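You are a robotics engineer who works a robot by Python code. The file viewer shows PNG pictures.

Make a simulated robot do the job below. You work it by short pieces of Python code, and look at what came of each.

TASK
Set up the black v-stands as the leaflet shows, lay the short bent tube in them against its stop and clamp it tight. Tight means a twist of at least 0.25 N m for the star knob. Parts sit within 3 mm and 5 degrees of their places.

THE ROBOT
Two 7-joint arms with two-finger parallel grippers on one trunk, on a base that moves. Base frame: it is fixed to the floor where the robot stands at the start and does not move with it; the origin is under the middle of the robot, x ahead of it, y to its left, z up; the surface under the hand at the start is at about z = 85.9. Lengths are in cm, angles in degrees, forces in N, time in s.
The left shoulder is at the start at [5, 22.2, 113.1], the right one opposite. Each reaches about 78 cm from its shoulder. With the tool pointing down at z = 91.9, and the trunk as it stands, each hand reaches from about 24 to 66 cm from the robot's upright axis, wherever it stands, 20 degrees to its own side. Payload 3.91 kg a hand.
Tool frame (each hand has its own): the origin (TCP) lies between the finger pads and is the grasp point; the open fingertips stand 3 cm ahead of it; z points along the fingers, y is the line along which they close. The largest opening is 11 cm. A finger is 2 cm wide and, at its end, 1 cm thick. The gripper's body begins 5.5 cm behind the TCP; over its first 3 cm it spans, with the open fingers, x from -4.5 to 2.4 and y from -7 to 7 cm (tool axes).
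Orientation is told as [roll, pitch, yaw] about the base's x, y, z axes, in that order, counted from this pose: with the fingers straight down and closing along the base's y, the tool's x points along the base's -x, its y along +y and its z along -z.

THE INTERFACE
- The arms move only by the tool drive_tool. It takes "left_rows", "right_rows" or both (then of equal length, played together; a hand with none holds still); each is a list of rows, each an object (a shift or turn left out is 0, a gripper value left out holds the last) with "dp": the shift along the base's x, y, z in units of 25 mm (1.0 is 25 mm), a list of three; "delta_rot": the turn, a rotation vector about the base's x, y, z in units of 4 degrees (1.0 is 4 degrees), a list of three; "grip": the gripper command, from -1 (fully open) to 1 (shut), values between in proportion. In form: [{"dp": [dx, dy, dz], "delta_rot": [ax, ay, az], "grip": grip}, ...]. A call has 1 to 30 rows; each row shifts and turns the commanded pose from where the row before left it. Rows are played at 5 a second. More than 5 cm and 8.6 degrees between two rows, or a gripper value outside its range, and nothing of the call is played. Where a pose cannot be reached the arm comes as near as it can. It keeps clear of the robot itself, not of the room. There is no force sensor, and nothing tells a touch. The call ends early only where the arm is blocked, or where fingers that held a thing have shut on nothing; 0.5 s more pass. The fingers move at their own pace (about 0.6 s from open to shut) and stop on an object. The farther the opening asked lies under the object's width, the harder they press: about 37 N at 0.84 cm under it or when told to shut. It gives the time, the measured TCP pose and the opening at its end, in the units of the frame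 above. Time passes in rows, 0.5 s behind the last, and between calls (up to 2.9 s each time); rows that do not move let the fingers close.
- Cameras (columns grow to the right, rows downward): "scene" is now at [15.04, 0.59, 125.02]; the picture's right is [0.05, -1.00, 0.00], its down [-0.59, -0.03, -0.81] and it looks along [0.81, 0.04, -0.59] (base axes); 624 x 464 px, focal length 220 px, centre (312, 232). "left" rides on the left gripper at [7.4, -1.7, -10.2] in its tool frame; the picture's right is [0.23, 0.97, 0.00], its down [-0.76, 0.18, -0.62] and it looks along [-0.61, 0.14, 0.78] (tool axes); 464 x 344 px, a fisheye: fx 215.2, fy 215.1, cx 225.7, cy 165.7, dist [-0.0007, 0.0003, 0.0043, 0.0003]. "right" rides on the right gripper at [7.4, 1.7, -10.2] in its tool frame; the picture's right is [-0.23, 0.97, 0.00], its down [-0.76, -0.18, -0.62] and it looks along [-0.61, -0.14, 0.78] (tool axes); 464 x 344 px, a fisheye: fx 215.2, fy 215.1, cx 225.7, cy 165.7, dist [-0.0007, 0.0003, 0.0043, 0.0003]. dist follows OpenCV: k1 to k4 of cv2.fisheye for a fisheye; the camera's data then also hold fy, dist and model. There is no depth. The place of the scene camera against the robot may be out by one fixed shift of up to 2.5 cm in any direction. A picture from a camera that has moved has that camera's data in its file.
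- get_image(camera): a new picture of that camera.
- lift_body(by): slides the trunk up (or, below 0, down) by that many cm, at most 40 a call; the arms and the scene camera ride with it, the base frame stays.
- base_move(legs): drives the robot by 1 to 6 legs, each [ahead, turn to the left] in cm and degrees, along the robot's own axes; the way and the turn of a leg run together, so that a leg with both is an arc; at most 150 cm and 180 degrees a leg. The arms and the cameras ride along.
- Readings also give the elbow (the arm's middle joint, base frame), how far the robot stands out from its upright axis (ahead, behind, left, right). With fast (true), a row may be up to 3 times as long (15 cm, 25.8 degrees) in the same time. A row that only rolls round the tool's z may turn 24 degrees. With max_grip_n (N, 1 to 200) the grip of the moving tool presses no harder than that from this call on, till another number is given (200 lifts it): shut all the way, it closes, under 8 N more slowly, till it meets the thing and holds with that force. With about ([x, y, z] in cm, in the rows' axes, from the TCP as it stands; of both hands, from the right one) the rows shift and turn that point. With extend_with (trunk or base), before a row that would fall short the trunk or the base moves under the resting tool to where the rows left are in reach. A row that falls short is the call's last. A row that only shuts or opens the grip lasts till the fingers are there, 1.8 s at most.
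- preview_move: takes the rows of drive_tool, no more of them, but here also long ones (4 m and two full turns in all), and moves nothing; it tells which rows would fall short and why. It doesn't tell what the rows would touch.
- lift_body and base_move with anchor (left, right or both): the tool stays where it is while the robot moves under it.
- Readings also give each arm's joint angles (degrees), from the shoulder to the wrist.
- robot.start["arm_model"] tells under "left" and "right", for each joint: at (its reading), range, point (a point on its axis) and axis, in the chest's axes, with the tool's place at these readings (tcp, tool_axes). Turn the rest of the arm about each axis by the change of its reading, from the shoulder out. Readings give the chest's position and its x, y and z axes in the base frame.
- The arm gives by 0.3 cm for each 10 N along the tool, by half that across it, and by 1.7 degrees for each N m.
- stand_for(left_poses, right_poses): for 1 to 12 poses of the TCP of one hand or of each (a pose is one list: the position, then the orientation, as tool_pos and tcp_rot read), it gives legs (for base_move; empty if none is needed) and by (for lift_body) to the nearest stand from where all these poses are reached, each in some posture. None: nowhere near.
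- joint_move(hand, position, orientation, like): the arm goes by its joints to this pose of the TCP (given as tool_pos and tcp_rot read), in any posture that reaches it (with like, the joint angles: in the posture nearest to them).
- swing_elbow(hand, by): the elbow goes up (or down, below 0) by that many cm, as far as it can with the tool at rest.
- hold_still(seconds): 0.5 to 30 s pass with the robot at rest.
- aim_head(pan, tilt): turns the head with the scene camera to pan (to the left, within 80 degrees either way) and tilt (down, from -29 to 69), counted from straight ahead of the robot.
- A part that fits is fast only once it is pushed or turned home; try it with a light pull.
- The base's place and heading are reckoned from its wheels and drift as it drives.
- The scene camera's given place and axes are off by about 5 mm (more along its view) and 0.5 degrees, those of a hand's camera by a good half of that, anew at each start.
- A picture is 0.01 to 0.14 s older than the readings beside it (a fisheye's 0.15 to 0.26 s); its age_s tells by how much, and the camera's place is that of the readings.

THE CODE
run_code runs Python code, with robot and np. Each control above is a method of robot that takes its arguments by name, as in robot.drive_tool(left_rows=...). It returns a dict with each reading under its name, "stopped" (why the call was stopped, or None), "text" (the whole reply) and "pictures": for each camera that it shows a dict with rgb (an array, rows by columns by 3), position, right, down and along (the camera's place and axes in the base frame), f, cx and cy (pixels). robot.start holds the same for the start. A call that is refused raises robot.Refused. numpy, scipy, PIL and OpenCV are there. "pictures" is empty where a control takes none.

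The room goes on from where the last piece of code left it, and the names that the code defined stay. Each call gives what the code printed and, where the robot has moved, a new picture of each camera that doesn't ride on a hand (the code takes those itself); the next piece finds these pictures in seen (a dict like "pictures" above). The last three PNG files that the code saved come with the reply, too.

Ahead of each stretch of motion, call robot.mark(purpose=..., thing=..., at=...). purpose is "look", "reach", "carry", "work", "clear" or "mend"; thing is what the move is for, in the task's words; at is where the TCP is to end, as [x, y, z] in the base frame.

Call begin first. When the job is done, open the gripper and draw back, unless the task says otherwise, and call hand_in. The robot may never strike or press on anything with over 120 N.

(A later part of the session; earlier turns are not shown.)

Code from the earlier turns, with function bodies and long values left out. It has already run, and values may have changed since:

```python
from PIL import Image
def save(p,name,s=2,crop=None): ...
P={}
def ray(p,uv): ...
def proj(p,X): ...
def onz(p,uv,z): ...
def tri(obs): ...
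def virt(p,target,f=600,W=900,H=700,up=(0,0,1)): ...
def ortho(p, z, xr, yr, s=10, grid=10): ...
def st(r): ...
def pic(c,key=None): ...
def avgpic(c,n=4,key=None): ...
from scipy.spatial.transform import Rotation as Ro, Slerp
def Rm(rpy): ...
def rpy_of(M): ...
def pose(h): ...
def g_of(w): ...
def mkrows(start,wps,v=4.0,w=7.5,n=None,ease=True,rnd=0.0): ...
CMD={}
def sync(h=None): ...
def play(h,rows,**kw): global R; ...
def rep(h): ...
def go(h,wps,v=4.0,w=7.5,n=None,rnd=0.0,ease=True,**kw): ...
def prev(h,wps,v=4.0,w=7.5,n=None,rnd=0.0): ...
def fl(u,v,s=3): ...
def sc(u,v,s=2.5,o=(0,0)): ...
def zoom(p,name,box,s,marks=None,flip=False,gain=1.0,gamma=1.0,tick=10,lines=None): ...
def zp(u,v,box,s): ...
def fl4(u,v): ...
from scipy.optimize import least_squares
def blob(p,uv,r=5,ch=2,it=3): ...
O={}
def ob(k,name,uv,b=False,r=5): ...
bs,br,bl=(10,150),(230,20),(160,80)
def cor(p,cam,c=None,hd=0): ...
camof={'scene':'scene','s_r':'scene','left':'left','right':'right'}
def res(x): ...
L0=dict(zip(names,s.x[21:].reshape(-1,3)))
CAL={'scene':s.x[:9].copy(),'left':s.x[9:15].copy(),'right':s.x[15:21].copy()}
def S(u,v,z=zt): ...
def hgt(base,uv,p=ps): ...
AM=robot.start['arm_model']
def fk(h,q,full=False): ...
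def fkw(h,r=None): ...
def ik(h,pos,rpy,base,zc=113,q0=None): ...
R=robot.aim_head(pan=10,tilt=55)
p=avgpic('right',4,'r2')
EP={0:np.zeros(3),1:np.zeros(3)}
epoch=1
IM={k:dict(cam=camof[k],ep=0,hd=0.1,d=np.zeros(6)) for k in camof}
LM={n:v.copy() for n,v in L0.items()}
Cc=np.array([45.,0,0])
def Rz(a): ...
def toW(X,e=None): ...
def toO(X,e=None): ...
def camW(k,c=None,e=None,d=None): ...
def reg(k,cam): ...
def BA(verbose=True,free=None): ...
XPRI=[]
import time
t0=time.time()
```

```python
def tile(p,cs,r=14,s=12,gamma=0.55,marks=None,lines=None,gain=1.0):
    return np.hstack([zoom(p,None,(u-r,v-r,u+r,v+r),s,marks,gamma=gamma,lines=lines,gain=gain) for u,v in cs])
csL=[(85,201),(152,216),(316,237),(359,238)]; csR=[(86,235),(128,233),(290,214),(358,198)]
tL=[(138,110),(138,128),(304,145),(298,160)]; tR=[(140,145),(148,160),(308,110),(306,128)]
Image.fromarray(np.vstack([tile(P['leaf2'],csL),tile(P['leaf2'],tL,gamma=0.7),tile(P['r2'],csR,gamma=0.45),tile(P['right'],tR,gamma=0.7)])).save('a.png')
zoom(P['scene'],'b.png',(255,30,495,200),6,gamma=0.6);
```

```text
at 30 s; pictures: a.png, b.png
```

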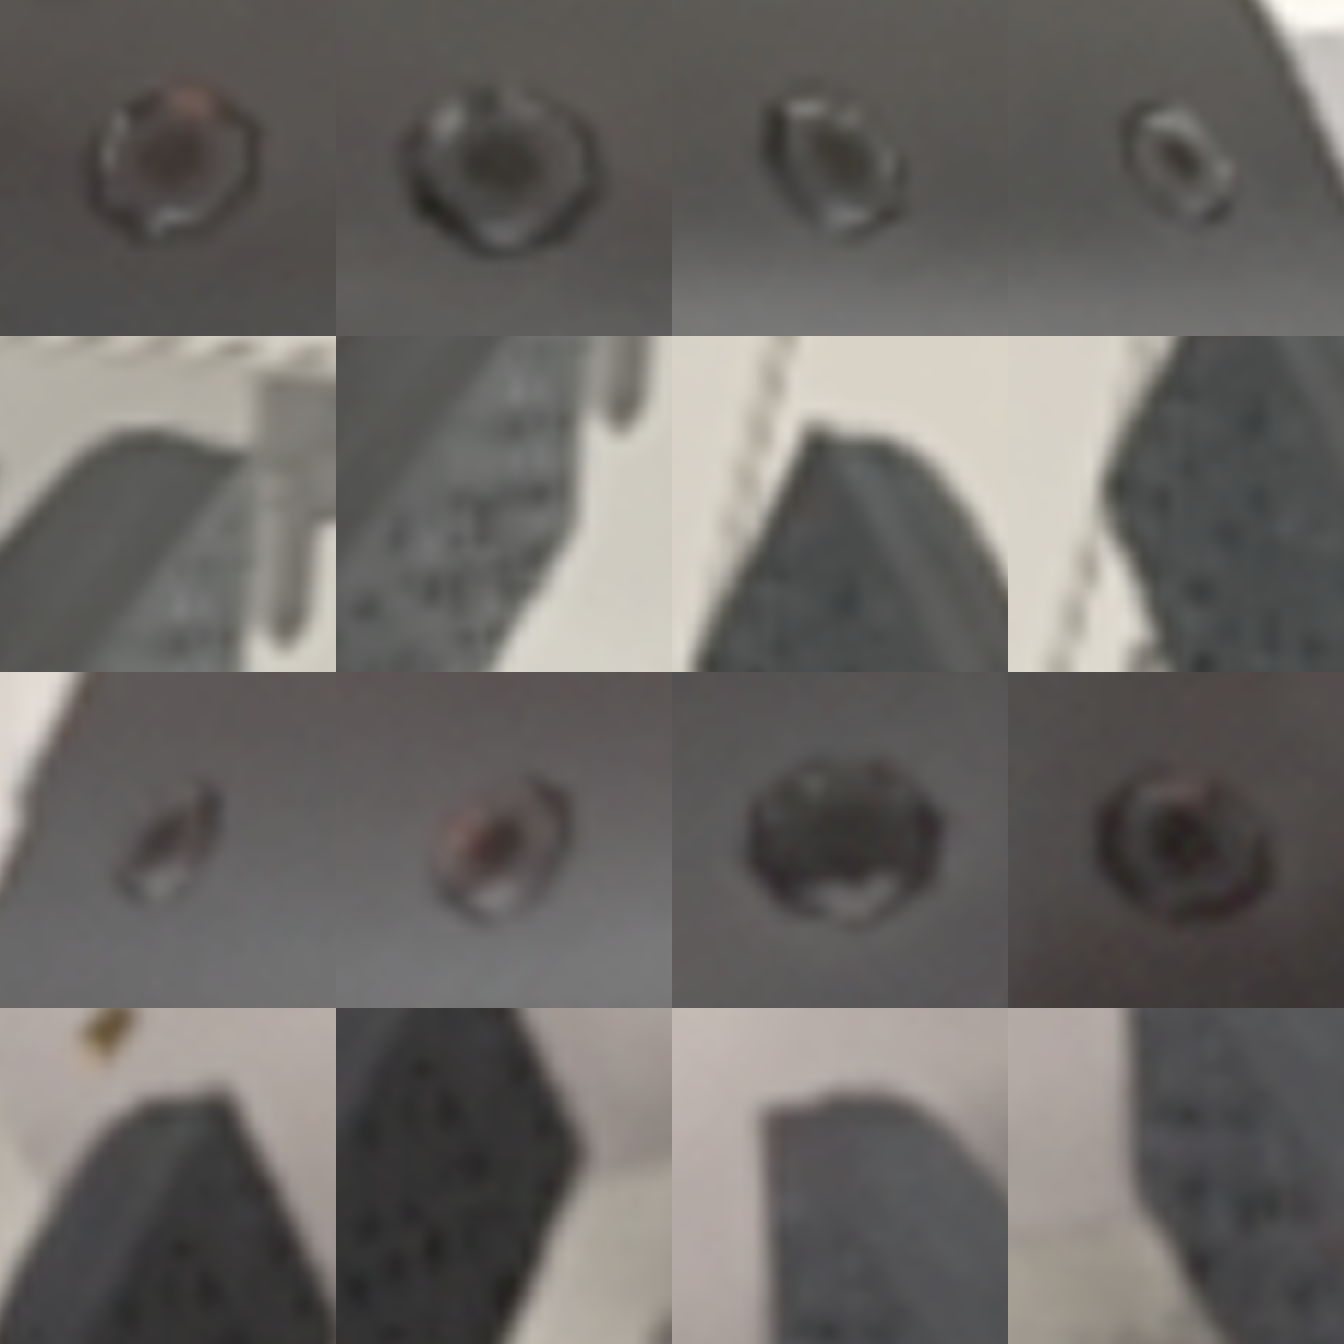

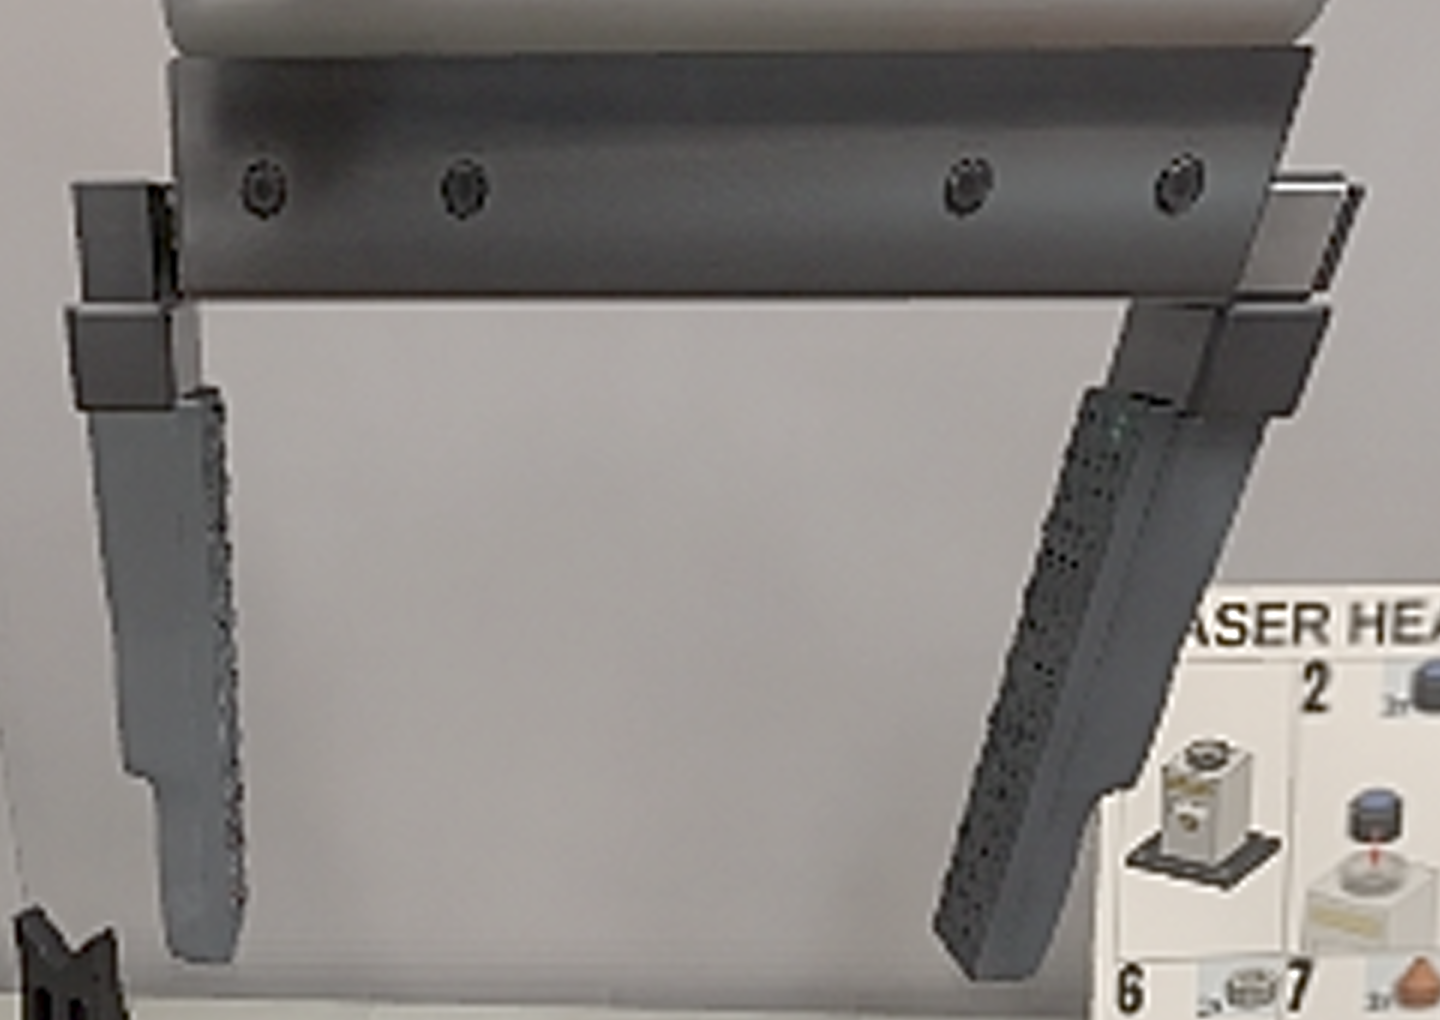

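```python
def toolcam(h,c=None):
    s=1 if h=='left' else -1
    p=dict(P[h]); p.update(position=np.array([7.37,-1.71*s,-10.18]),right=np.array([0.227*s,0.9739,0]),down=np.array([-0.7622,0.1776*s,-0.6225]),along=np.array([-0.6063,0.1413*s,0.7826]))
    return cor(p,h,c)
GU={'left':np.array([(85.67,200.5),(151.9,215.6),(315.8,236.3),(359.3,237.4),(144.9,105.5),(144.1,130.2),(301.7,138.0),(291.7,158.8)]),
    'right':np.array([(85.75,235.25),(127.6,233.3),(290.4,213.7),(358.5,198),(144.75,137.5),(154.8,158),(301.3,104.25),(302.7,129.2)])}
GS=np.array([zp(u,v,(255,30),6) for u,v in [(1180,185),(969,186),(465,188),(264,188),(972,981),(932,930),(233,964),(246,915)]])
LM['g1']=np.array([2.4,5,-6.6]); LM['g2']=np.array([2.4,2.8,-6.6]); LM['g3']=np.array([1,5.5,3.]); LM['g4']=np.zeros(3)
for g in ['g1','g2','g3','g4']:
    O[('_a',g)]=np.zeros(2); O[('_b',g)]=np.zeros(2)
nomR=toolcam('right',np.zeros(6)); AR=np.stack([nomR[a] for a in ['right','down','along']],1)
pr0=cor(P['right'],'right',np.zeros(6)); MR0=np.stack([pr0[a] for a in ['right','down','along']],1)@AR.T
TR0=0.5*(pr0['position']-MR0@nomR['position'])+0.5*np.array(robot.start['right_tool_pos'])
def gp(c,X,ni):
    g1,g2,g3,g4=[X[ni[g]] for g in ['g1','g2','g3','g4']]; m=np.array([1,-1,1]); fx=np.array([-1,1,1])
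    G=np.array([g1*m,g2*m,g2,g1,g3*m,g3*m*fx,g3,g3*fx])
    r=[((proj(toolcam(h,c[h]),G)-GU[h])/0.4).ravel() for h in GU]
    r.append(((proj(cor(P['scene'],'scene',c['scene']),G@MR0.T+TR0+g4)-GS)/0.5).ravel())
    r+=[(g3-[1,5.5,3])/[0.05,0.03,0.04],(g1-g2)[[0,2]]/0.005,g4/0.08]
    return np.concatenate(r)
XPRI=[gp]; t0=time.time(); BA(); print(time.time()-t0)
for n in LM: print(n,LM[n])
nn=list(LM); print(gp(CAL,np.array([LM[n] for n in nn]),{n:i for i,n in enumerate(nn)}))
```

```text
cost 42.8 198 {'scene': array([ 0.61, -0.33,  0.56, -0.42, -0.22, -0.01, -0.83,  0.33, -0.95]), 'left': array([ 0.06, -0.09,  0.58, -0.15,  0.28, -0.09]), 'right': array([ 0.17, -0.01,  0.6 , -0.06,  0.15,  0.1 ])} EP [ 0.5   0.6  -0.27] d r2 [ 0.01 -0.03 -0.11 -0.06  0.02  0.03]
1.416510820388794
Ac1 [57.98 41.88 84.45]
Ac2 [60.47 39.68 84.61]
Bc1 [73.12 46.44 84.  ]
brass [80.31 53.37 96.56]
heel1t [ 48.04  19.9  100.34]
heel2t [ 40.74   1.41 100.36]
k1 [38.38 40.64 87.4 ]
k2 [ 40.69 -46.02  87.6 ]
p1f [45.55 26.52 86.9 ]
p1n [36.31 26.52 86.9 ]
p2f [51.72 -3.67 86.91]
p2n [44.24 -3.66 86.9 ]
p3f [ 45.67 -18.76  86.91]
p3n [ 38.21 -18.75  86.9 ]
p4f [ 44.86 -26.18  86.91]
p4n [ 39.02 -26.17  86.91]
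post1t [48.17 20.06 99.02]
post2t [40.59  1.4  99.08]
sBL [52.81 30.81 86.44]
sBR [ 52.78 -28.62  86.44]
sFL [36.13 30.82 86.44]
sFR [ 36.09 -28.61  86.44]
st1e [41.24 49.9  85.68]
st1h [39.32 53.07 85.52]
stud1b [44.33 19.86 86.87]
stud1t [ 44.49  19.95 101.73]
stud2t [ 44.49   1.49 101.48]
g1 [ 2.33  4.5  -6.26]
g2 [ 2.33  2.48 -6.26]
g3 [0.95 5.51 3.01]
g4 [-0.1  -0.   -0.12]
[-0.19 -0.16 -0.14  0.48 -0.2  -0.47 -0.52 -0.08  0.73 -0.17  0.17 -0.31  0.52  0.18 -0.01 -0.09 -0.49 -0.69 -0.32  0.63 -0.08 -0.38  0.15  0.66  0.64 -0.44
  1.24  0.08  0.38  0.19  0.03 -0.24  0.01  0.01  0.04  0.01  0.35  0.1   0.47  0.39 -0.1   0.06  0.13 -1.1  -0.99 -0.02 -0.53 -1.   -0.91  0.48  0.25 -0.03
 -0.07 -1.27 -0.05 -1.52]
at 30 s; pictures: none, as the robot has not moved
```

```python
import inspect
def BA(verbose=True):
    cnt={}
    for k,n in O: cnt[n]=cnt.get(n,0)+1
    names=sorted(n for n in cnt if cnt[n]>1)
    for n in names:
        if n not in LM: LM[n]=tri([(camW(k),uv) for (k,m),uv in O.items() if m==n])[0]
    ks=[k for k in IM if any(kk==k and n in names for kk,n in O)]; es=[e for e in EP if e!=0]
    ni={n:i for i,n in enumerate(names)}
    ob_={k:([n for kk,n in O if kk==k and n in ni]) for k in ks}
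    idx={k:[ni[n] for n in ob_[k]] for k in ks}; UV={k:np.array([O[(k,n)] for n in ob_[k]]) for k in ks}
    SG={k:np.array([0.25 if n[:2] in('sF','sB') else 0.4 if n[0]=='p' and n[1] in '1234' else 0.6 for n in ob_[k]])[:,None] for k in ks}
    x0=np.concatenate([CAL['scene'],CAL['left'],CAL['right']]+[EP[e] for e in es]+[IM[k]['d'] for k in ks]+[LM[n] for n in names])
    a=21; b=a+3*len(es); c_=b+6*len(ks)
    cs={'scene':slice(0,9),'left':slice(9,15),'right':slice(15,21)}
    scr=[ni[n] for n in ['sFL','sBL','sBR','sFR']]; pin=[ni['p%d%s'%(i,t)] for i in (1,2,3,4) for t in 'nf']
    def blk(x,j):
        k=ks[j]; m=IM[k]; e=np.zeros(3) if m['ep']==0 else x[a+3*es.index(m['ep']):][:3]
        return ((proj(camW(k,x[cs[m['cam']]],e,x[b+6*j:b+6*j+6]),x[c_:].reshape(-1,3)[idx[k]])-UV[k])/SG[k]).ravel()
    def pri(x):
        X=x[c_:].reshape(-1,3); r=[x[:21]/np.array([.4,.4,.8,.4,.4,.4,1.2,1.2,1.2]+[.25,.25,.6,.3,.3,.3]*2),x[a:b]/5,x[b:c_]/np.tile([.07,.07,.07,.1,.1,.1],len(ks))]
        zs=X[scr,2]; r+= [(zs-zs.mean())/0.01,[(zs.mean()-85.92)/0.7]]; zs=X[pin,2]; r.append((zs-zs.mean())/0.03)
        ey=X[scr[0]]+X[scr[1]]-X[scr[2]]-X[scr[3]]; ey/=np.linalg.norm(ey)
        r.append((X[pin[0::2]+[scr[0],scr[3]]]-X[pin[1::2]+[scr[1],scr[2]]])@ey/0.01)
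        for fn in XPRI: r.append(fn({h:x[cs[h]] for h in cs},X,ni))
        return np.concatenate(r)
    def fun(x): return np.concatenate([blk(x,j) for j in range(len(ks))]+[pri(x)])
    def jac(x):
        Js=[]
        for j,k in enumerate(ks):
            m=IM[k]; cols=list(range(21))[cs[m['cam']]]+list(range(b+6*j,b+6*j+6))+[c_+3*i+t for i in idx[k] for t in range(3)]
            if m['ep']: cols+=[a+3*es.index(m['ep'])+t for t in range(3)]
            f0=blk(x,j); J=np.zeros((len(f0),len(x)))
            for cc in cols:
                y=x.copy(); y[cc]+=1e-5; J[:,cc]=(blk(y,j)-f0)/1e-5
            Js.append(J)
        f0=pri(x); J=np.zeros((len(f0),len(x)))
        for cc in range(len(x)):
            y=x.copy(); y[cc]+=1e-5; J[:,cc]=(pri(y)-f0)/1e-5
        return np.vstack(Js+[J])
    s=least_squares(fun,x0,jac=jac,loss='soft_l1',f_scale=1.5,max_nfev=25,ftol=1e-4); x=s.x
    for h in cs: CAL[h]=x[cs[h]].copy()
    for i,e in enumerate(es): EP[e]=x[a+3*i:a+3*i+3].copy()
    for j,k in enumerate(ks): IM[k]['d']=x[b+6*j:b+6*j+6].copy()
    for n in names: LM[n]=x[c_:].reshape(-1,3)[ni[n]].copy()
    if verbose:
        print('cost',round(s.cost,1),len(s.fun)-len(x),CAL,'EP',EP[epoch],'d',ks[-1],IM[ks[-1]]['d'],'zplate',LM['sFL'][2].round(2))
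        for j,k in enumerate(ks):
            e=blk(x,j).reshape(-1,2)
            for n,ee,sg in zip(ob_[k],e,SG[k]):
                if np.abs(ee).max()>2.2: print(' out',k,n,ee*sg)
b2,bl2=(160,50),(10,0)
for n,a,b in [('Ac1',(411,944),(988,723)),('Ac2',(511,897),(917,752)),('Ac3',(256,768),(1090,893)),('At1',(207,560),(1005,948)),('At2',(328,517),(926,965)),('Ahole',(434,875),(960,763)),('Bc2',(721,695),(790,908))]:
    ob('s2',n,zp(*a,b2,8)); ob('l2',n,zp(*b,bl2,5))
ob('s2','At3',zp(132,481,b2,8)); ob('s2','At4',zp(256,441,b2,8)); ob('scene','At3',zp(653,270,bs,5)); ob('scene','At4',zp(730,247,bs,5)); ob('right','At4',zp(1150,886,br,6))
ob('right','At1',zp(1162,793,br,6)); ob('right','At2',zp(1115,838,br,6)); ob('left','Ac3',zp(806,838,bl,7))
ob('l2','stud1t',zp(319,391,bl2,5)); ob('l2','heel1t',zp(337,496,bl2,5)); ob('l2','post1t',zp(361,481,bl2,5)); ob('l2','k1',zp(1175,315,bl2,5)); ob('l2','stud1b',zp(564,268,bl2,5))
ob('l2','st1h',zp(1442,475,bl2,5)); ob('l2','st1e',zp(1352,481,bl2,5))
ob('s2','stud1t',zp(880,785,b2,8)); ob('s2','heel1t',zp(943,732,b2,8)); ob('s2','post1t',zp(953,793,b2,8))
BA()
for n in LM: print(n,LM[n])
```

```text
cost 36.2 241 {'scene': array([ 0.58, -0.32,  0.38, -0.37, -0.24, -0.02, -0.74,  0.35, -0.95]), 'left': array([ 0.05, -0.05,  0.5 , -0.06,  0.28, -0.09]), 'right': array([0.17, 0.04, 0.51, 0.04, 0.17, 0.09])} EP [ 0.38  0.52 -0.27] d r2 [ 0.01 -0.01 -0.08 -0.01  0.01  0.04] zplate 86.9
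Ac1 [57.51 41.59 84.91]
Ac2 [59.93 39.3  85.15]
Bc1 [72.42 46.02 84.6 ]
brass [79.65 52.96 96.96]
heel1t [ 47.82  19.89 100.6 ]
heel2t [ 40.56   1.46 100.59]
k1 [38.14 40.43 87.8 ]
k2 [ 40.46 -45.53  88.02]
p1f [45.26 26.39 87.34]
p1n [36.09 26.39 87.34]
p2f [51.37 -3.56 87.35]
p2n [43.96 -3.55 87.34]
p3f [ 45.38 -18.51  87.35]
p3n [ 37.99 -18.5   87.34]
p4f [ 44.58 -25.86  87.35]
p4n [ 38.79 -25.86  87.35]
post1t [47.87 19.93 99.34]
post2t [40.41  1.45 99.33]
sBL [52.45 30.65 86.9 ]
sBR [ 52.42 -28.28  86.9 ]
sFL [35.9  30.66 86.9 ]
sFR [ 35.88 -28.27  86.9 ]
st1e [40.92 49.49 86.22]
st1h [39.01 52.57 86.09]
stud1b [44.21 19.89 87.04]
stud1t [ 44.3   19.91 101.94]
stud2t [ 44.27   1.54 101.74]
g1 [ 2.32  4.53 -6.33]
g2 [ 2.32  2.49 -6.33]
g3 [0.96 5.54 3.  ]
g4 [-0.06  0.03 -0.07]
Ac3 [63.59 49.3  86.11]
Ahole [58.99 40.98 86.32]
At1 [59.44 43.83 95.77]
At2 [61.4  41.37 95.97]
At3 [62.14 47.38 96.11]
At4 [64.6  44.9  96.22]
Bc2 [71.7  36.47 85.  ]
at 30 s; pictures: none, as the robot has not moved
```

```python
def zfix(c,X,ni):
    return np.array([(X[ni['sFL']][2]-87.6)/0.4])
import types
BA=types.FunctionType(BA.__code__.replace(co_consts=tuple((c.replace(co_consts=tuple(87.4 if (isinstance(v,float) and v==85.92) else v for v in c.co_consts)) if isinstance(c,types.CodeType) else c) for c in BA.__code__.co_consts)),globals(),'BA',(True,))
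for k in [kk for kk in O if kk[1] in('Ac1','Ac2','Ac3','Bc1','Bc2','brass')]: del O[k]
BA(); BA()
for n in LM: print(n,LM[n])
print([np.linalg.norm(LM['p%dn'%i]-LM['p%df'%i]).round(2) for i in (1,2,3,4)],LM['sFL']-LM['sBR'])
```

```text
cost 32.6 221 {'scene': array([ 0.56, -0.34,  0.34, -0.39, -0.24, -0.01, -0.71,  0.35, -0.97]), 'left': array([ 0.06, -0.05,  0.49, -0.08,  0.27, -0.09]), 'right': array([0.17, 0.04, 0.5 , 0.03, 0.18, 0.1 ])} EP [ 0.38  0.51 -0.27] d r2 [ 0.   -0.01 -0.08 -0.01  0.02  0.03] zplate 86.97
cost 32.6 221 {'scene': array([ 0.56, -0.34,  0.34, -0.39, -0.24, -0.01, -0.71,  0.35, -0.97]), 'left': array([ 0.06, -0.05,  0.49, -0.08,  0.27, -0.09]), 'right': array([0.17, 0.04, 0.5 , 0.03, 0.18, 0.1 ])} EP [ 0.38  0.51 -0.27] d r2 [ 0.   -0.01 -0.08 -0.01  0.02  0.03] zplate 86.97
Ac1 [57.51 41.59 84.91]
Ac2 [59.93 39.3  85.15]
Bc1 [72.42 46.02 84.6 ]
brass [79.65 52.96 96.96]
heel1t [ 47.8   19.88 100.65]
heel2t [ 40.54   1.47 100.65]
k1 [38.13 40.4  87.88]
k2 [ 40.44 -45.46  88.08]
p1f [45.25 26.37 87.41]
p1n [36.09 26.38 87.41]
p2f [51.34 -3.54 87.41]
p2n [43.94 -3.53 87.41]
p3f [ 45.36 -18.47  87.42]
p3n [ 37.97 -18.46  87.41]
p4f [ 44.56 -25.81  87.42]
p4n [ 38.77 -25.81  87.41]
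post1t [47.85 19.93 99.39]
post2t [40.39  1.47 99.4 ]
sBL [52.43 30.63 86.97]
sBR [ 52.39 -28.22  86.97]
sFL [35.9  30.64 86.97]
sFR [ 35.86 -28.21  86.97]
st1e [40.91 49.43 86.3 ]
st1h [39.01 52.52 86.18]
stud1b [44.2  19.88 87.11]
stud1t [ 44.28  19.91 101.99]
stud2t [ 44.25   1.56 101.79]
g1 [ 2.33  4.53 -6.34]
g2 [ 2.33  2.49 -6.34]
g3 [0.96 5.54 2.99]
g4 [-0.04  0.04 -0.07]
Ac3 [63.59 49.3  86.11]
Ahole [58.97 40.95 86.37]
At1 [59.4  43.79 95.82]
At2 [61.36 41.33 96.02]
At3 [62.1  47.33 96.16]
At4 [64.59 44.88 96.25]
Bc2 [71.7  36.47 85.  ]
[np.float64(9.16), np.float64(7.4), np.float64(7.38), np.float64(5.78)] [-16.49  58.86   0.  ]
at 30 s; pictures: none, as the robot has not moved
```

```python
def w2o(wp):
    r=np.array(wp[1],float); r[2]-=EP[epoch][2]
    return (toO(wp[0]),r,wp[2] if len(wp)>2 else None)
def goW(h,wps,purpose=None,thing=None,at=None,**kw):
    W=[w2o(a) for a in wps]
    if purpose: robot.mark(purpose=purpose,thing=thing,at=[round(float(x),1) for x in (W[-1][0] if at is None else toO(at))])
    return go(h,W,**kw)
def prevW(h,wps,**kw): return prev(h,[w2o(a) for a in wps],**kw)
def axes(p): return np.stack([p[a] for a in ['right','down','along']],1)
def tcpW(k,raw=False):
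    h=IM[k]['cam']; q=camW(k,d=np.zeros(6) if raw else None); t=toolcam(h); M=axes(q)@axes(t).T
    return q['position']-M@t['position'],M
def cmdW(h): return toW(CMD[h][0]),CMD[h][1]+[0,0,EP[epoch][2]]
def snap(cam,k,n=5):
    avgpic(cam,n if cam!='scene' else 2,k); reg(k,cam)
    if cam!='scene':
        T,M=tcpW(k); print(k,'tcp',T,rpy_of(M),'cmd',*cmdW(cam))
    return camW(k)
W=[([61.86,44.33,101.5],[0,0,50],7.0)]
t=prevW('left',W)
if t.startswith('every'): goW('left',W,'reach','wide black v-stand',at=[61.86,44.33,94.7])
```

```text
8 rows: every row is in reach
t 32.2 left [61.4, 43.89, 101.23] [0.1, 0.0, 50.3] open 6.99 err [ 0.13 -0.01 -0.27] q [-58.9, 145.8, 36.5, 57.2, -49.4, 78.4, -123.6] trunk [-37.3, 10.9]
at 32 s; pictures: scene
```

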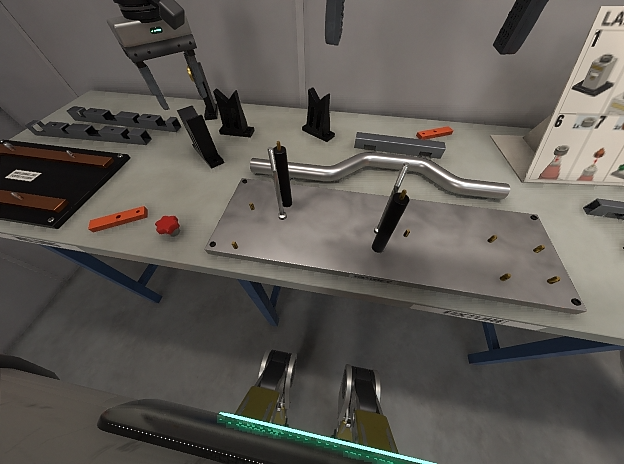

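```python
q=snap('left','l3'); qs=snap('scene','s3')
def lms(): return [v for n,v in LM.items() if n[0]!='g']
zoom(q,'a.png',(40,0,400,230),4.5,lms(),gamma=0.6);
```

```text
l3 tcp [ 62.05  44.27 101.26] [ 0.12 -0.08 50.07] cmd [ 61.86  44.33 101.5 ] [ 0.  0. 50.]
at 32 s; pictures: a.png
```

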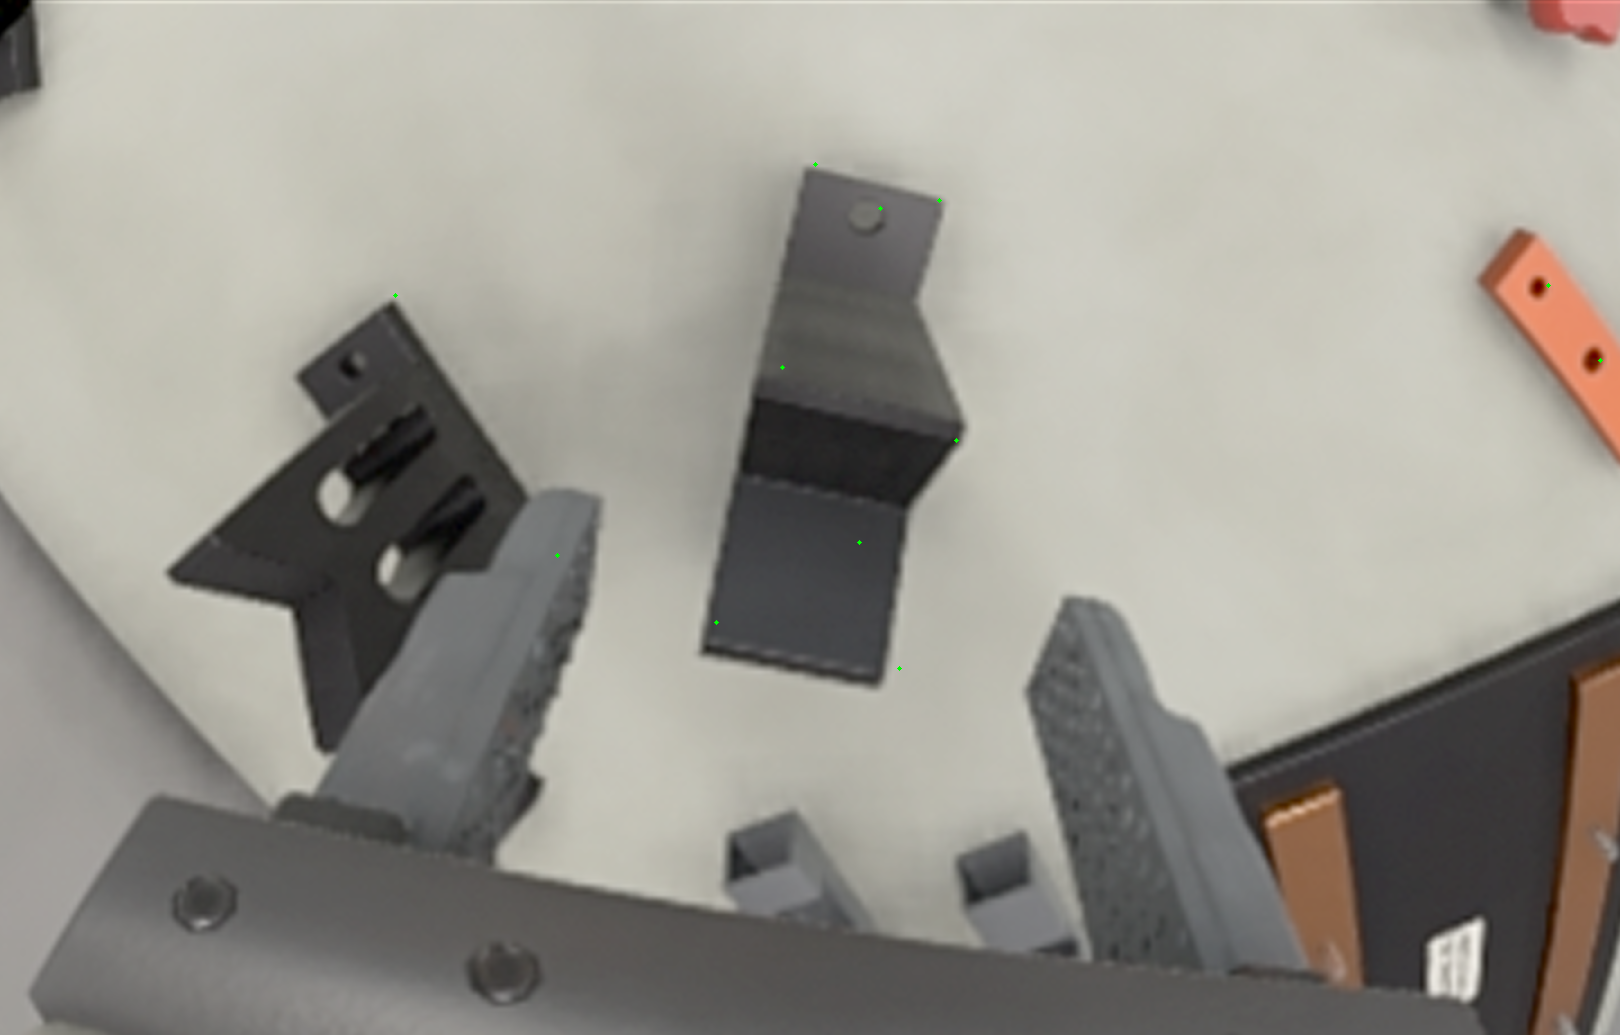

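```python
for n in ['Ac1','Ac2','Ac3','Bc1','Bc2','brass']: LM.pop(n,None)
b3=(40,0)
for n,uv in dict(Ahole=(866,217),At1=(966,428),At2=(755,391),At3=(881,688),At4=(700,655),st1e=(1538,287),st1h=(1593,360)).items(): ob('l3',n,zp(*uv,b3,4.5))
BA()
for n in ['Ahole','At1','At2','At3','At4','st1e','st1h']: print(n,LM[n])
q=camW('l3'); zz=np.mean([LM['At%d'%i][2] for i in range(1,5)])
C4=onz(q,[O[('l3','At%d'%i)] for i in range(1,5)],zz); print(C4,C4.mean(0))
ang=lambda d: np.degrees(np.arctan2(d[1],d[0]))
print(ang(C4[2]+C4[3]-C4[0]-C4[1]),ang(C4[0]+C4[2]-C4[1]-C4[3])-90,np.linalg.norm(C4[0]-C4[1]),np.linalg.norm(C4[0]-C4[2]))
F=onz(q,[zp(806,168,b3,4.5),zp(944,202,b3,4.5),O[('l3','Ahole')]],LM['Ahole'][2]); print(F,np.linalg.norm(F[0]-F[1]),np.linalg.norm((F[2]-C4.mean(0))[:2]),ang(C4.mean(0)-F[2]))
print(tcpW('l3')[0]); st(R)
t=prevW('left',[([62.1,44.4,94.7],[0,0,50]),([62.1,44.4,100],[0,0,50]),([46,36,102],[0,0,15]),([40.7,26.4,99],[0,0,0]),([40.7,26.4,96],[0,0,0])])
```

```text
cost 38.7 235 {'scene': array([ 0.57, -0.34,  0.39, -0.37, -0.22, -0.02, -0.72,  0.35, -0.98]), 'left': array([ 0.06, -0.07,  0.51, -0.15,  0.27, -0.07]), 'right': array([ 0.17,  0.02,  0.52, -0.04,  0.18,  0.11])} EP [ 0.4   0.53 -0.27] d l3 [-0.02  0.01  0.01  0.03  0.05 -0.03] zplate 86.83
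Ahole [59.35 41.11 86.04]
At1 [59.17 43.63 95.99]
At2 [61.97 41.62 95.66]
At3 [62.67 47.84 95.81]
At4 [65.42 45.63 95.74]
st1e [41.07 49.61 86.02]
st1h [39.13 52.66 85.99]
[[59.16 43.7  95.8 ]
 [61.96 41.58 95.8 ]
 [62.67 47.86 95.8 ]
 [65.39 45.62 95.8 ]] [62.29 44.69 95.8 ]
49.741857663775384 51.730011804226564 3.5090296601019673 5.443690489020587
[[60.11 39.31 86.04]
 [57.45 41.57 86.04]
 [59.37 41.11 86.04]] 3.497891566663381 4.625749457065412 50.74591570874131
[ 62.03  44.31 101.27]
t 32.2 stopped None
left [61.4, 43.89, 101.23] [0.1, 0.0, 50.3] open 6.99 q [-58.9, 145.8, 36.5, 57.2, -49.4, 78.4, -123.6] elb [32.97, 45.51, 124.96]
right [39.74, 4.9, 118.15] [0.0, -0.1, 0.3] open 10.99 q [110.7, 15.1, -66.6, 94.9, -65.3, 115.2, -90.3] elb [38.04, -20.61, 124.39]
base [5.89, 6.97, 0.2] trunk [-37.3, 10.9] out [61.7, 29.3, 45.1, 34.6] head [10.0, 55.0]
13 rows: every row is in reach
at 32 s; pictures: scene
```

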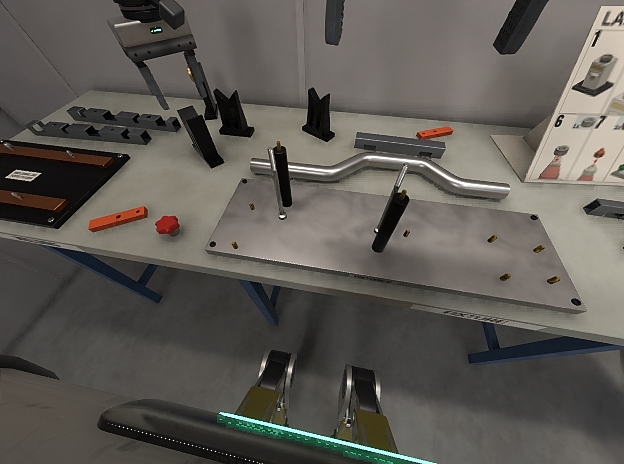

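```python
def syncP(h,k):
    T,M=tcpW(k); r=rpy_of(M); CMD[h]=w2o((T,r))[:2]
def grip(h,w,**kw):
    play(h,[dict(grip=g_of(w))],**kw); rep(h)
syncP('left','l3')
goW('left',[([62.29,44.69,94.5],[0,0,50.6],5.5)],'reach','wide black v-stand',v=2.5)
grip('left',0)
```

```text
t 33.3 left [61.55, 44.2, 94.7] [0.1, -0.1, 50.8] open 5.48 err [-0.13 -0.04  0.2 ] q [-65.6, 145.3, 35.5, 58.2, -49.9, 70.5, -123.1] trunk [-37.3, 10.9]
t 33.9 left [61.54, 44.21, 94.73] [-0.2, 0.1, 50.6] open 3.6 err [-0.14 -0.03  0.23] q [-65.6, 145.2, 35.6, 58.1, -49.8, 70.6, -123.4] trunk [-37.3, 10.9]
at 34 s; pictures: scene
```

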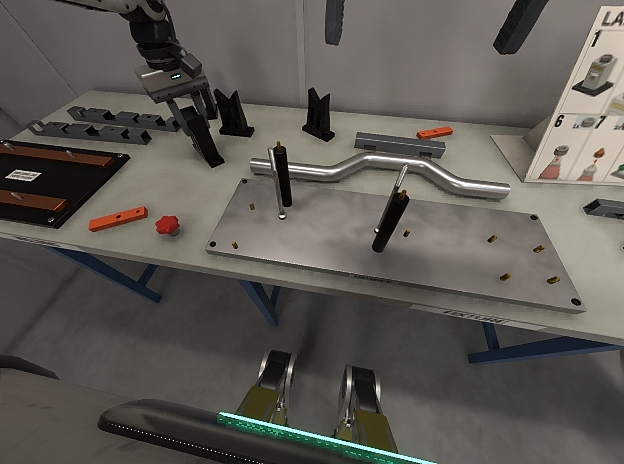

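```python
q=snap('left','l4')
zoom(q,'a.png',(40,0,400,230),4.5,lms(),gamma=0.6);
```

```text
l4 tcp [62.25 44.64 94.59] [-0.12  0.12 50.32] cmd [62.29 44.69 94.5 ] [ 0.   0.  50.6]
at 34 s; pictures: a.png
```

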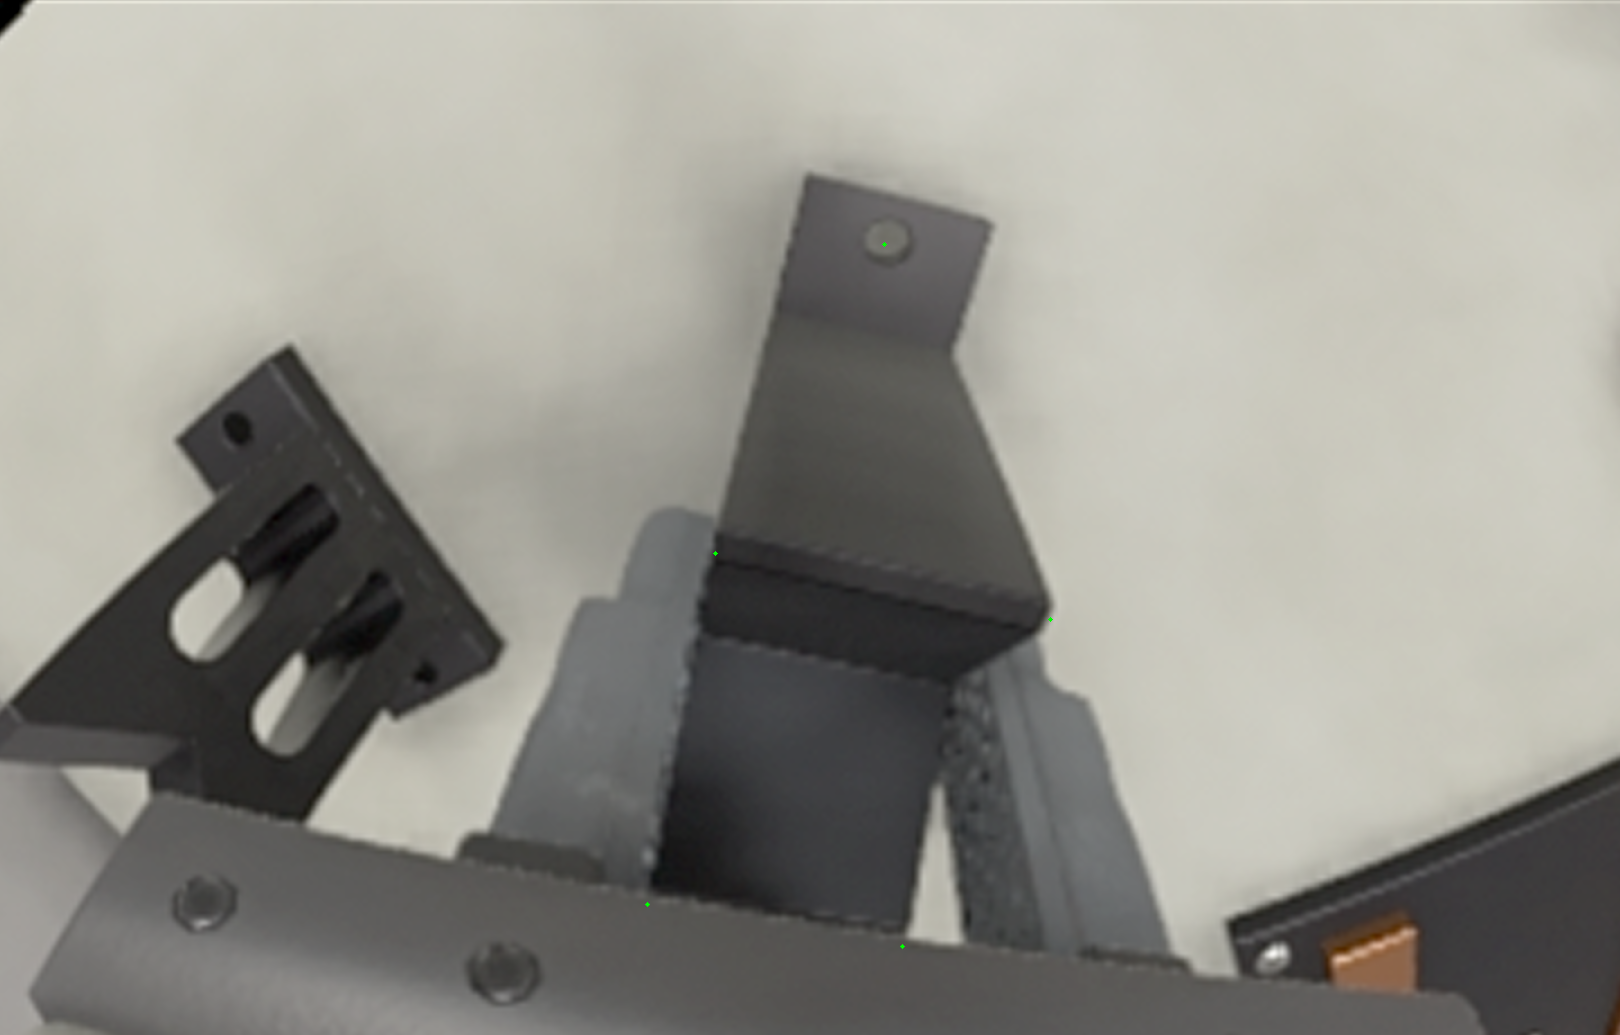

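```python
tc=toolcam('left')
uvs=[zp(806,174,b3,4.5),zp(995,222,b3,4.5),zp(888.5,242,b3,4.5)]
for z in [8.2,8.5,8.8,9.1]:
    F=onz(tc,uvs,z); print(z,F.ravel(),np.linalg.norm(F[0]-F[1]))
for z in [-1.4,-1.2,-1.0]:
    F=onz(tc,[zp(717,530,b3,4.5),zp(1053,603,b3,4.5)],z); print(z,F.ravel(),np.linalg.norm(F[0]-F[1]))
for n,a,b in [('Bh1',(351,366),(237,428)),('Bf1',(296,377),(176,440)),('Bf2',(393,301),(291,344))]:
    ob('l3',n,zp(*a,b3,4.5)); ob('l4',n,zp(*b,b3,4.5))
ob('s2','Bh1',zp(703,637,b2,8)); ob('s2','Bf1',zp(748,613,b2,8)); ob('s2','Bf2',zp(721,695,b2,8)); ob('l2','Bf2',zp(790,908,bl2,5)); ob('l2','Bf1',zp(770,962,bl2,5))
ob('l4','Bf3',zp(506,644,b3,4.5)); ob('s2','Bf3',zp(477,668,b2,8)); ob('scene','Bf3',zp(862,349,bs,5))
BA()
for n in ['Bh1','Bf1','Bf2','Bf3','p1n','p1f']: print(n,LM[n])
```

```text
8.2 [ 5.55 -1.7   8.2   5.53  1.77  8.2   4.65  0.02  8.2 ] 3.474007832257251
8.5 [ 5.52 -1.7   8.5   5.51  1.83  8.5   4.61  0.05  8.5 ] 3.5321153510871395
8.8 [ 5.5  -1.71  8.8   5.48  1.88  8.8   4.57  0.07  8.8 ] 3.5902228699170275
9.1 [ 5.47 -1.71  9.1   5.45  1.94  9.1   4.53  0.1   9.1 ] 3.6483303887469156
-1.4 [ 2.95 -1.74 -1.4   2.94  1.68 -1.4 ] 3.416535578093879
-1.2 [ 2.85 -1.74 -1.2   2.84  1.75 -1.2 ] 3.4985085888941634
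-1.0 [ 2.75 -1.75 -1.    2.74  1.83 -1.  ] 3.5804815996944463
cost 42.8 251 {'scene': array([ 0.57, -0.35,  0.42, -0.42, -0.22, -0.03, -0.77,  0.35, -0.95]), 'left': array([ 0.05, -0.05,  0.5 , -0.06,  0.28, -0.07]), 'right': array([0.17, 0.04, 0.51, 0.03, 0.17, 0.09])} EP [ 0.41  0.54 -0.29] d l4 [ 0.08  0.02  0.04  0.01 -0.07  0.01] zplate 86.83
Bh1 [73.39 37.35 86.05]
Bf1 [75.32 36.53 85.77]
Bf2 [71.75 36.54 84.85]
Bf3 [71.79 45.6  84.89]
p1n [36.13 26.42 87.27]
p1f [45.31 26.41 87.27]
at 34 s; pictures: none, as the robot has not moved
```

```python
goW('left',[([62,44.5,99.8],[0,0,50]),([42,28,100],[0,0,0]),([40.72,26.38,98.3],[0,0,0])],'carry','wide black v-stand',at=[40.72,26.4,96.3],v=3,w=6,rnd=0.8)
```

```text
t 37.0 left [40.05, 25.97, 98.47] [-0.2, 0.3, 0.4] open 3.6 err [-0.14  0.15  0.17] q [-41.7, 137.4, 43.5, 126.3, -66.0, 64.1, -116.1] trunk [-37.3, 10.9]
at 37 s; pictures: scene
```

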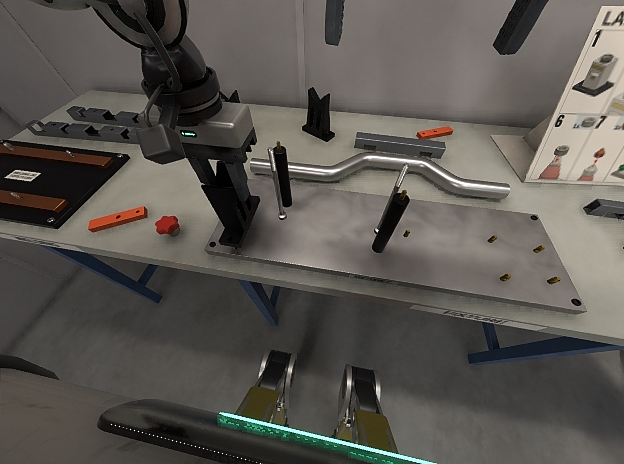

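```python
for n in ['Ahole','At1','At2','At3','At4']: pass
q=snap('left','l5'); qs=snap('scene','s5')
zoom(q,'a.png',(40,0,400,230),4.5,lms(),gamma=0.6);
zoom(qs,'b.png',(190,130,330,280),7,lms(),gamma=0.6);
```

```text
l5 tcp [40.73 26.54 98.33] [-0.2   0.16  0.19] cmd [40.72 26.38 98.3 ] [0. 0. 0.]
at 37 s; pictures: a.png, b.png
```

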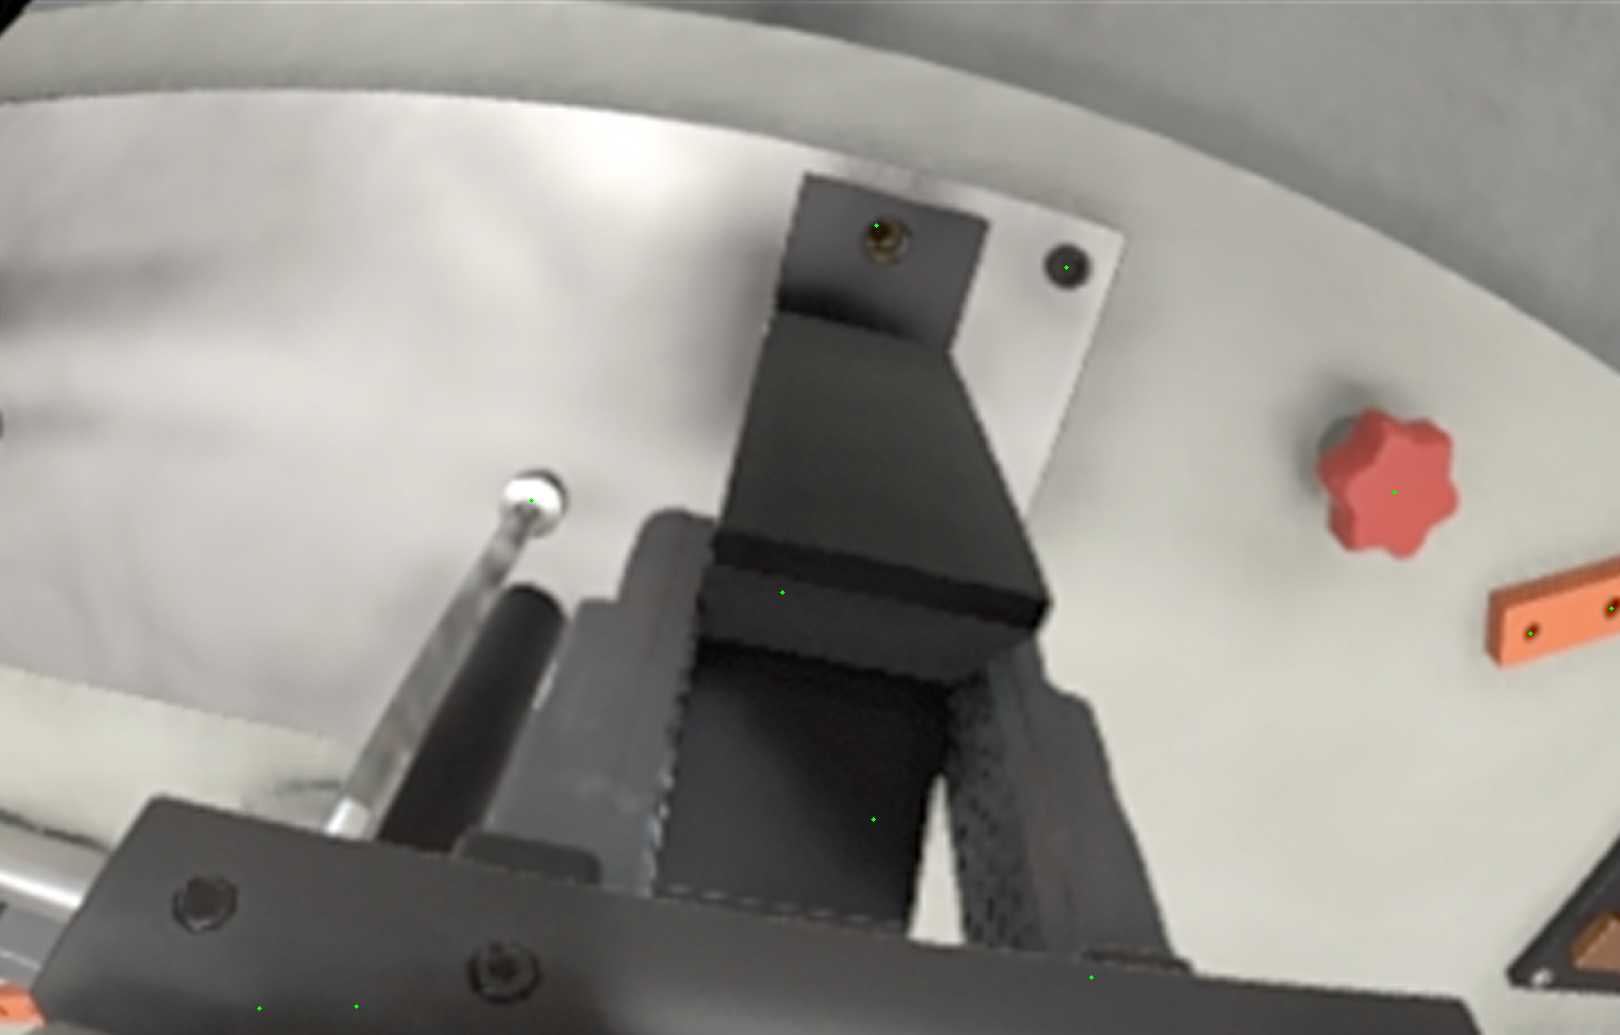

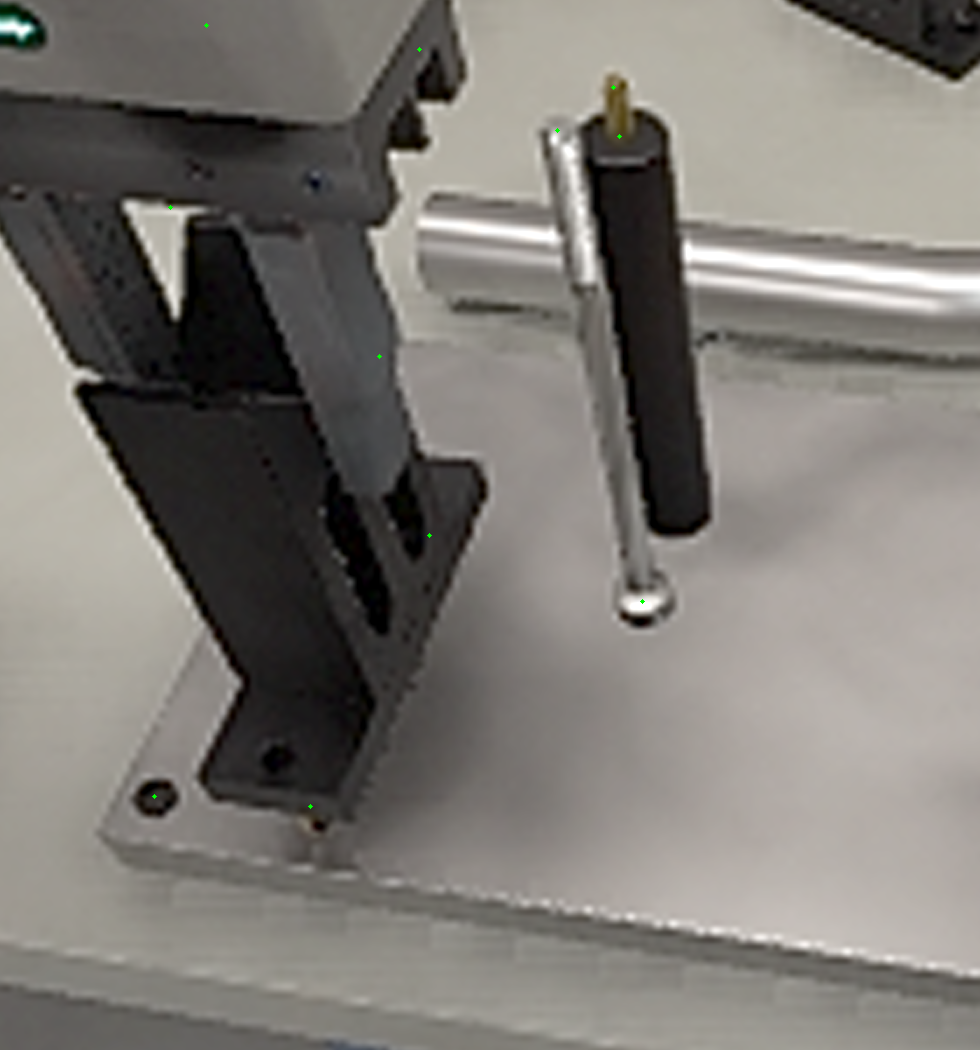

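```python
ob('l5','sFL',zp(1066,267,b3,4.5),True,7)
for n,uv in dict(stud1b=(534,502),k1=(1394,488),st1e=(1532,632),st1h=(1613,607)).items(): ob('l5',n,zp(*uv,b3,4.5))
BA(); q=camW('l5'); T,M=tcpW('l5'); tc=toolcam('left')
F=onz(tc,[zp(804,173,b3,4.5),zp(992,220,b3,4.5),zp(886,241,b3,4.5)],8.7); print(F)
print(T,rpy_of(M),'hole',T+M@F[2],'pin',LM['p1n'],LM['p1f'])
def circ(c,r,n=40): a=np.linspace(0,2*np.pi,n); return np.array(c)+np.stack([r*np.cos(a),r*np.sin(a),0*a],1)
E=onz(q,[zp(1127,234,b3,4.5),zp(700,134,b3,4.5),zp(400,95,b3,4.5),zp(100,93,b3,4.5),zp(1030,510,b3,4.5)],86.8); print(E)
zoom(q,'a.png',(212,32,292,76),16,lms(),gamma=0.6,lines=[circ(T+M@F[2],0.45),circ(LM['p1n']+[0,0,0.6],0.2)]);
```

```text
cost 43.8 261 {'scene': array([ 0.58, -0.34,  0.44, -0.42, -0.23, -0.03, -0.77,  0.35, -0.94]), 'left': array([ 0.05, -0.05,  0.51, -0.06,  0.27, -0.06]), 'right': array([0.17, 0.04, 0.52, 0.03, 0.17, 0.08])} EP [ 0.41  0.54 -0.3 ] d l5 [ 0.01 -0.    0.01  0.   -0.   -0.05] zplate 86.8
[[ 5.53 -1.75  8.7 ]
 [ 5.52  1.8   8.7 ]
 [ 4.6   0.01  8.7 ]]
[40.75 26.54 98.34] [-0.19  0.16  0.12] hole [36.13 26.51 89.66] pin [36.14 26.43 87.24] [45.33 26.42 87.24]
[[34.81 31.76 86.8 ]
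 [35.03 22.41 86.8 ]
 [34.89 15.63 86.8 ]
 [34.75  7.08 86.8 ]
 [41.91 31.78 86.8 ]]
at 37 s; pictures: a.png
```

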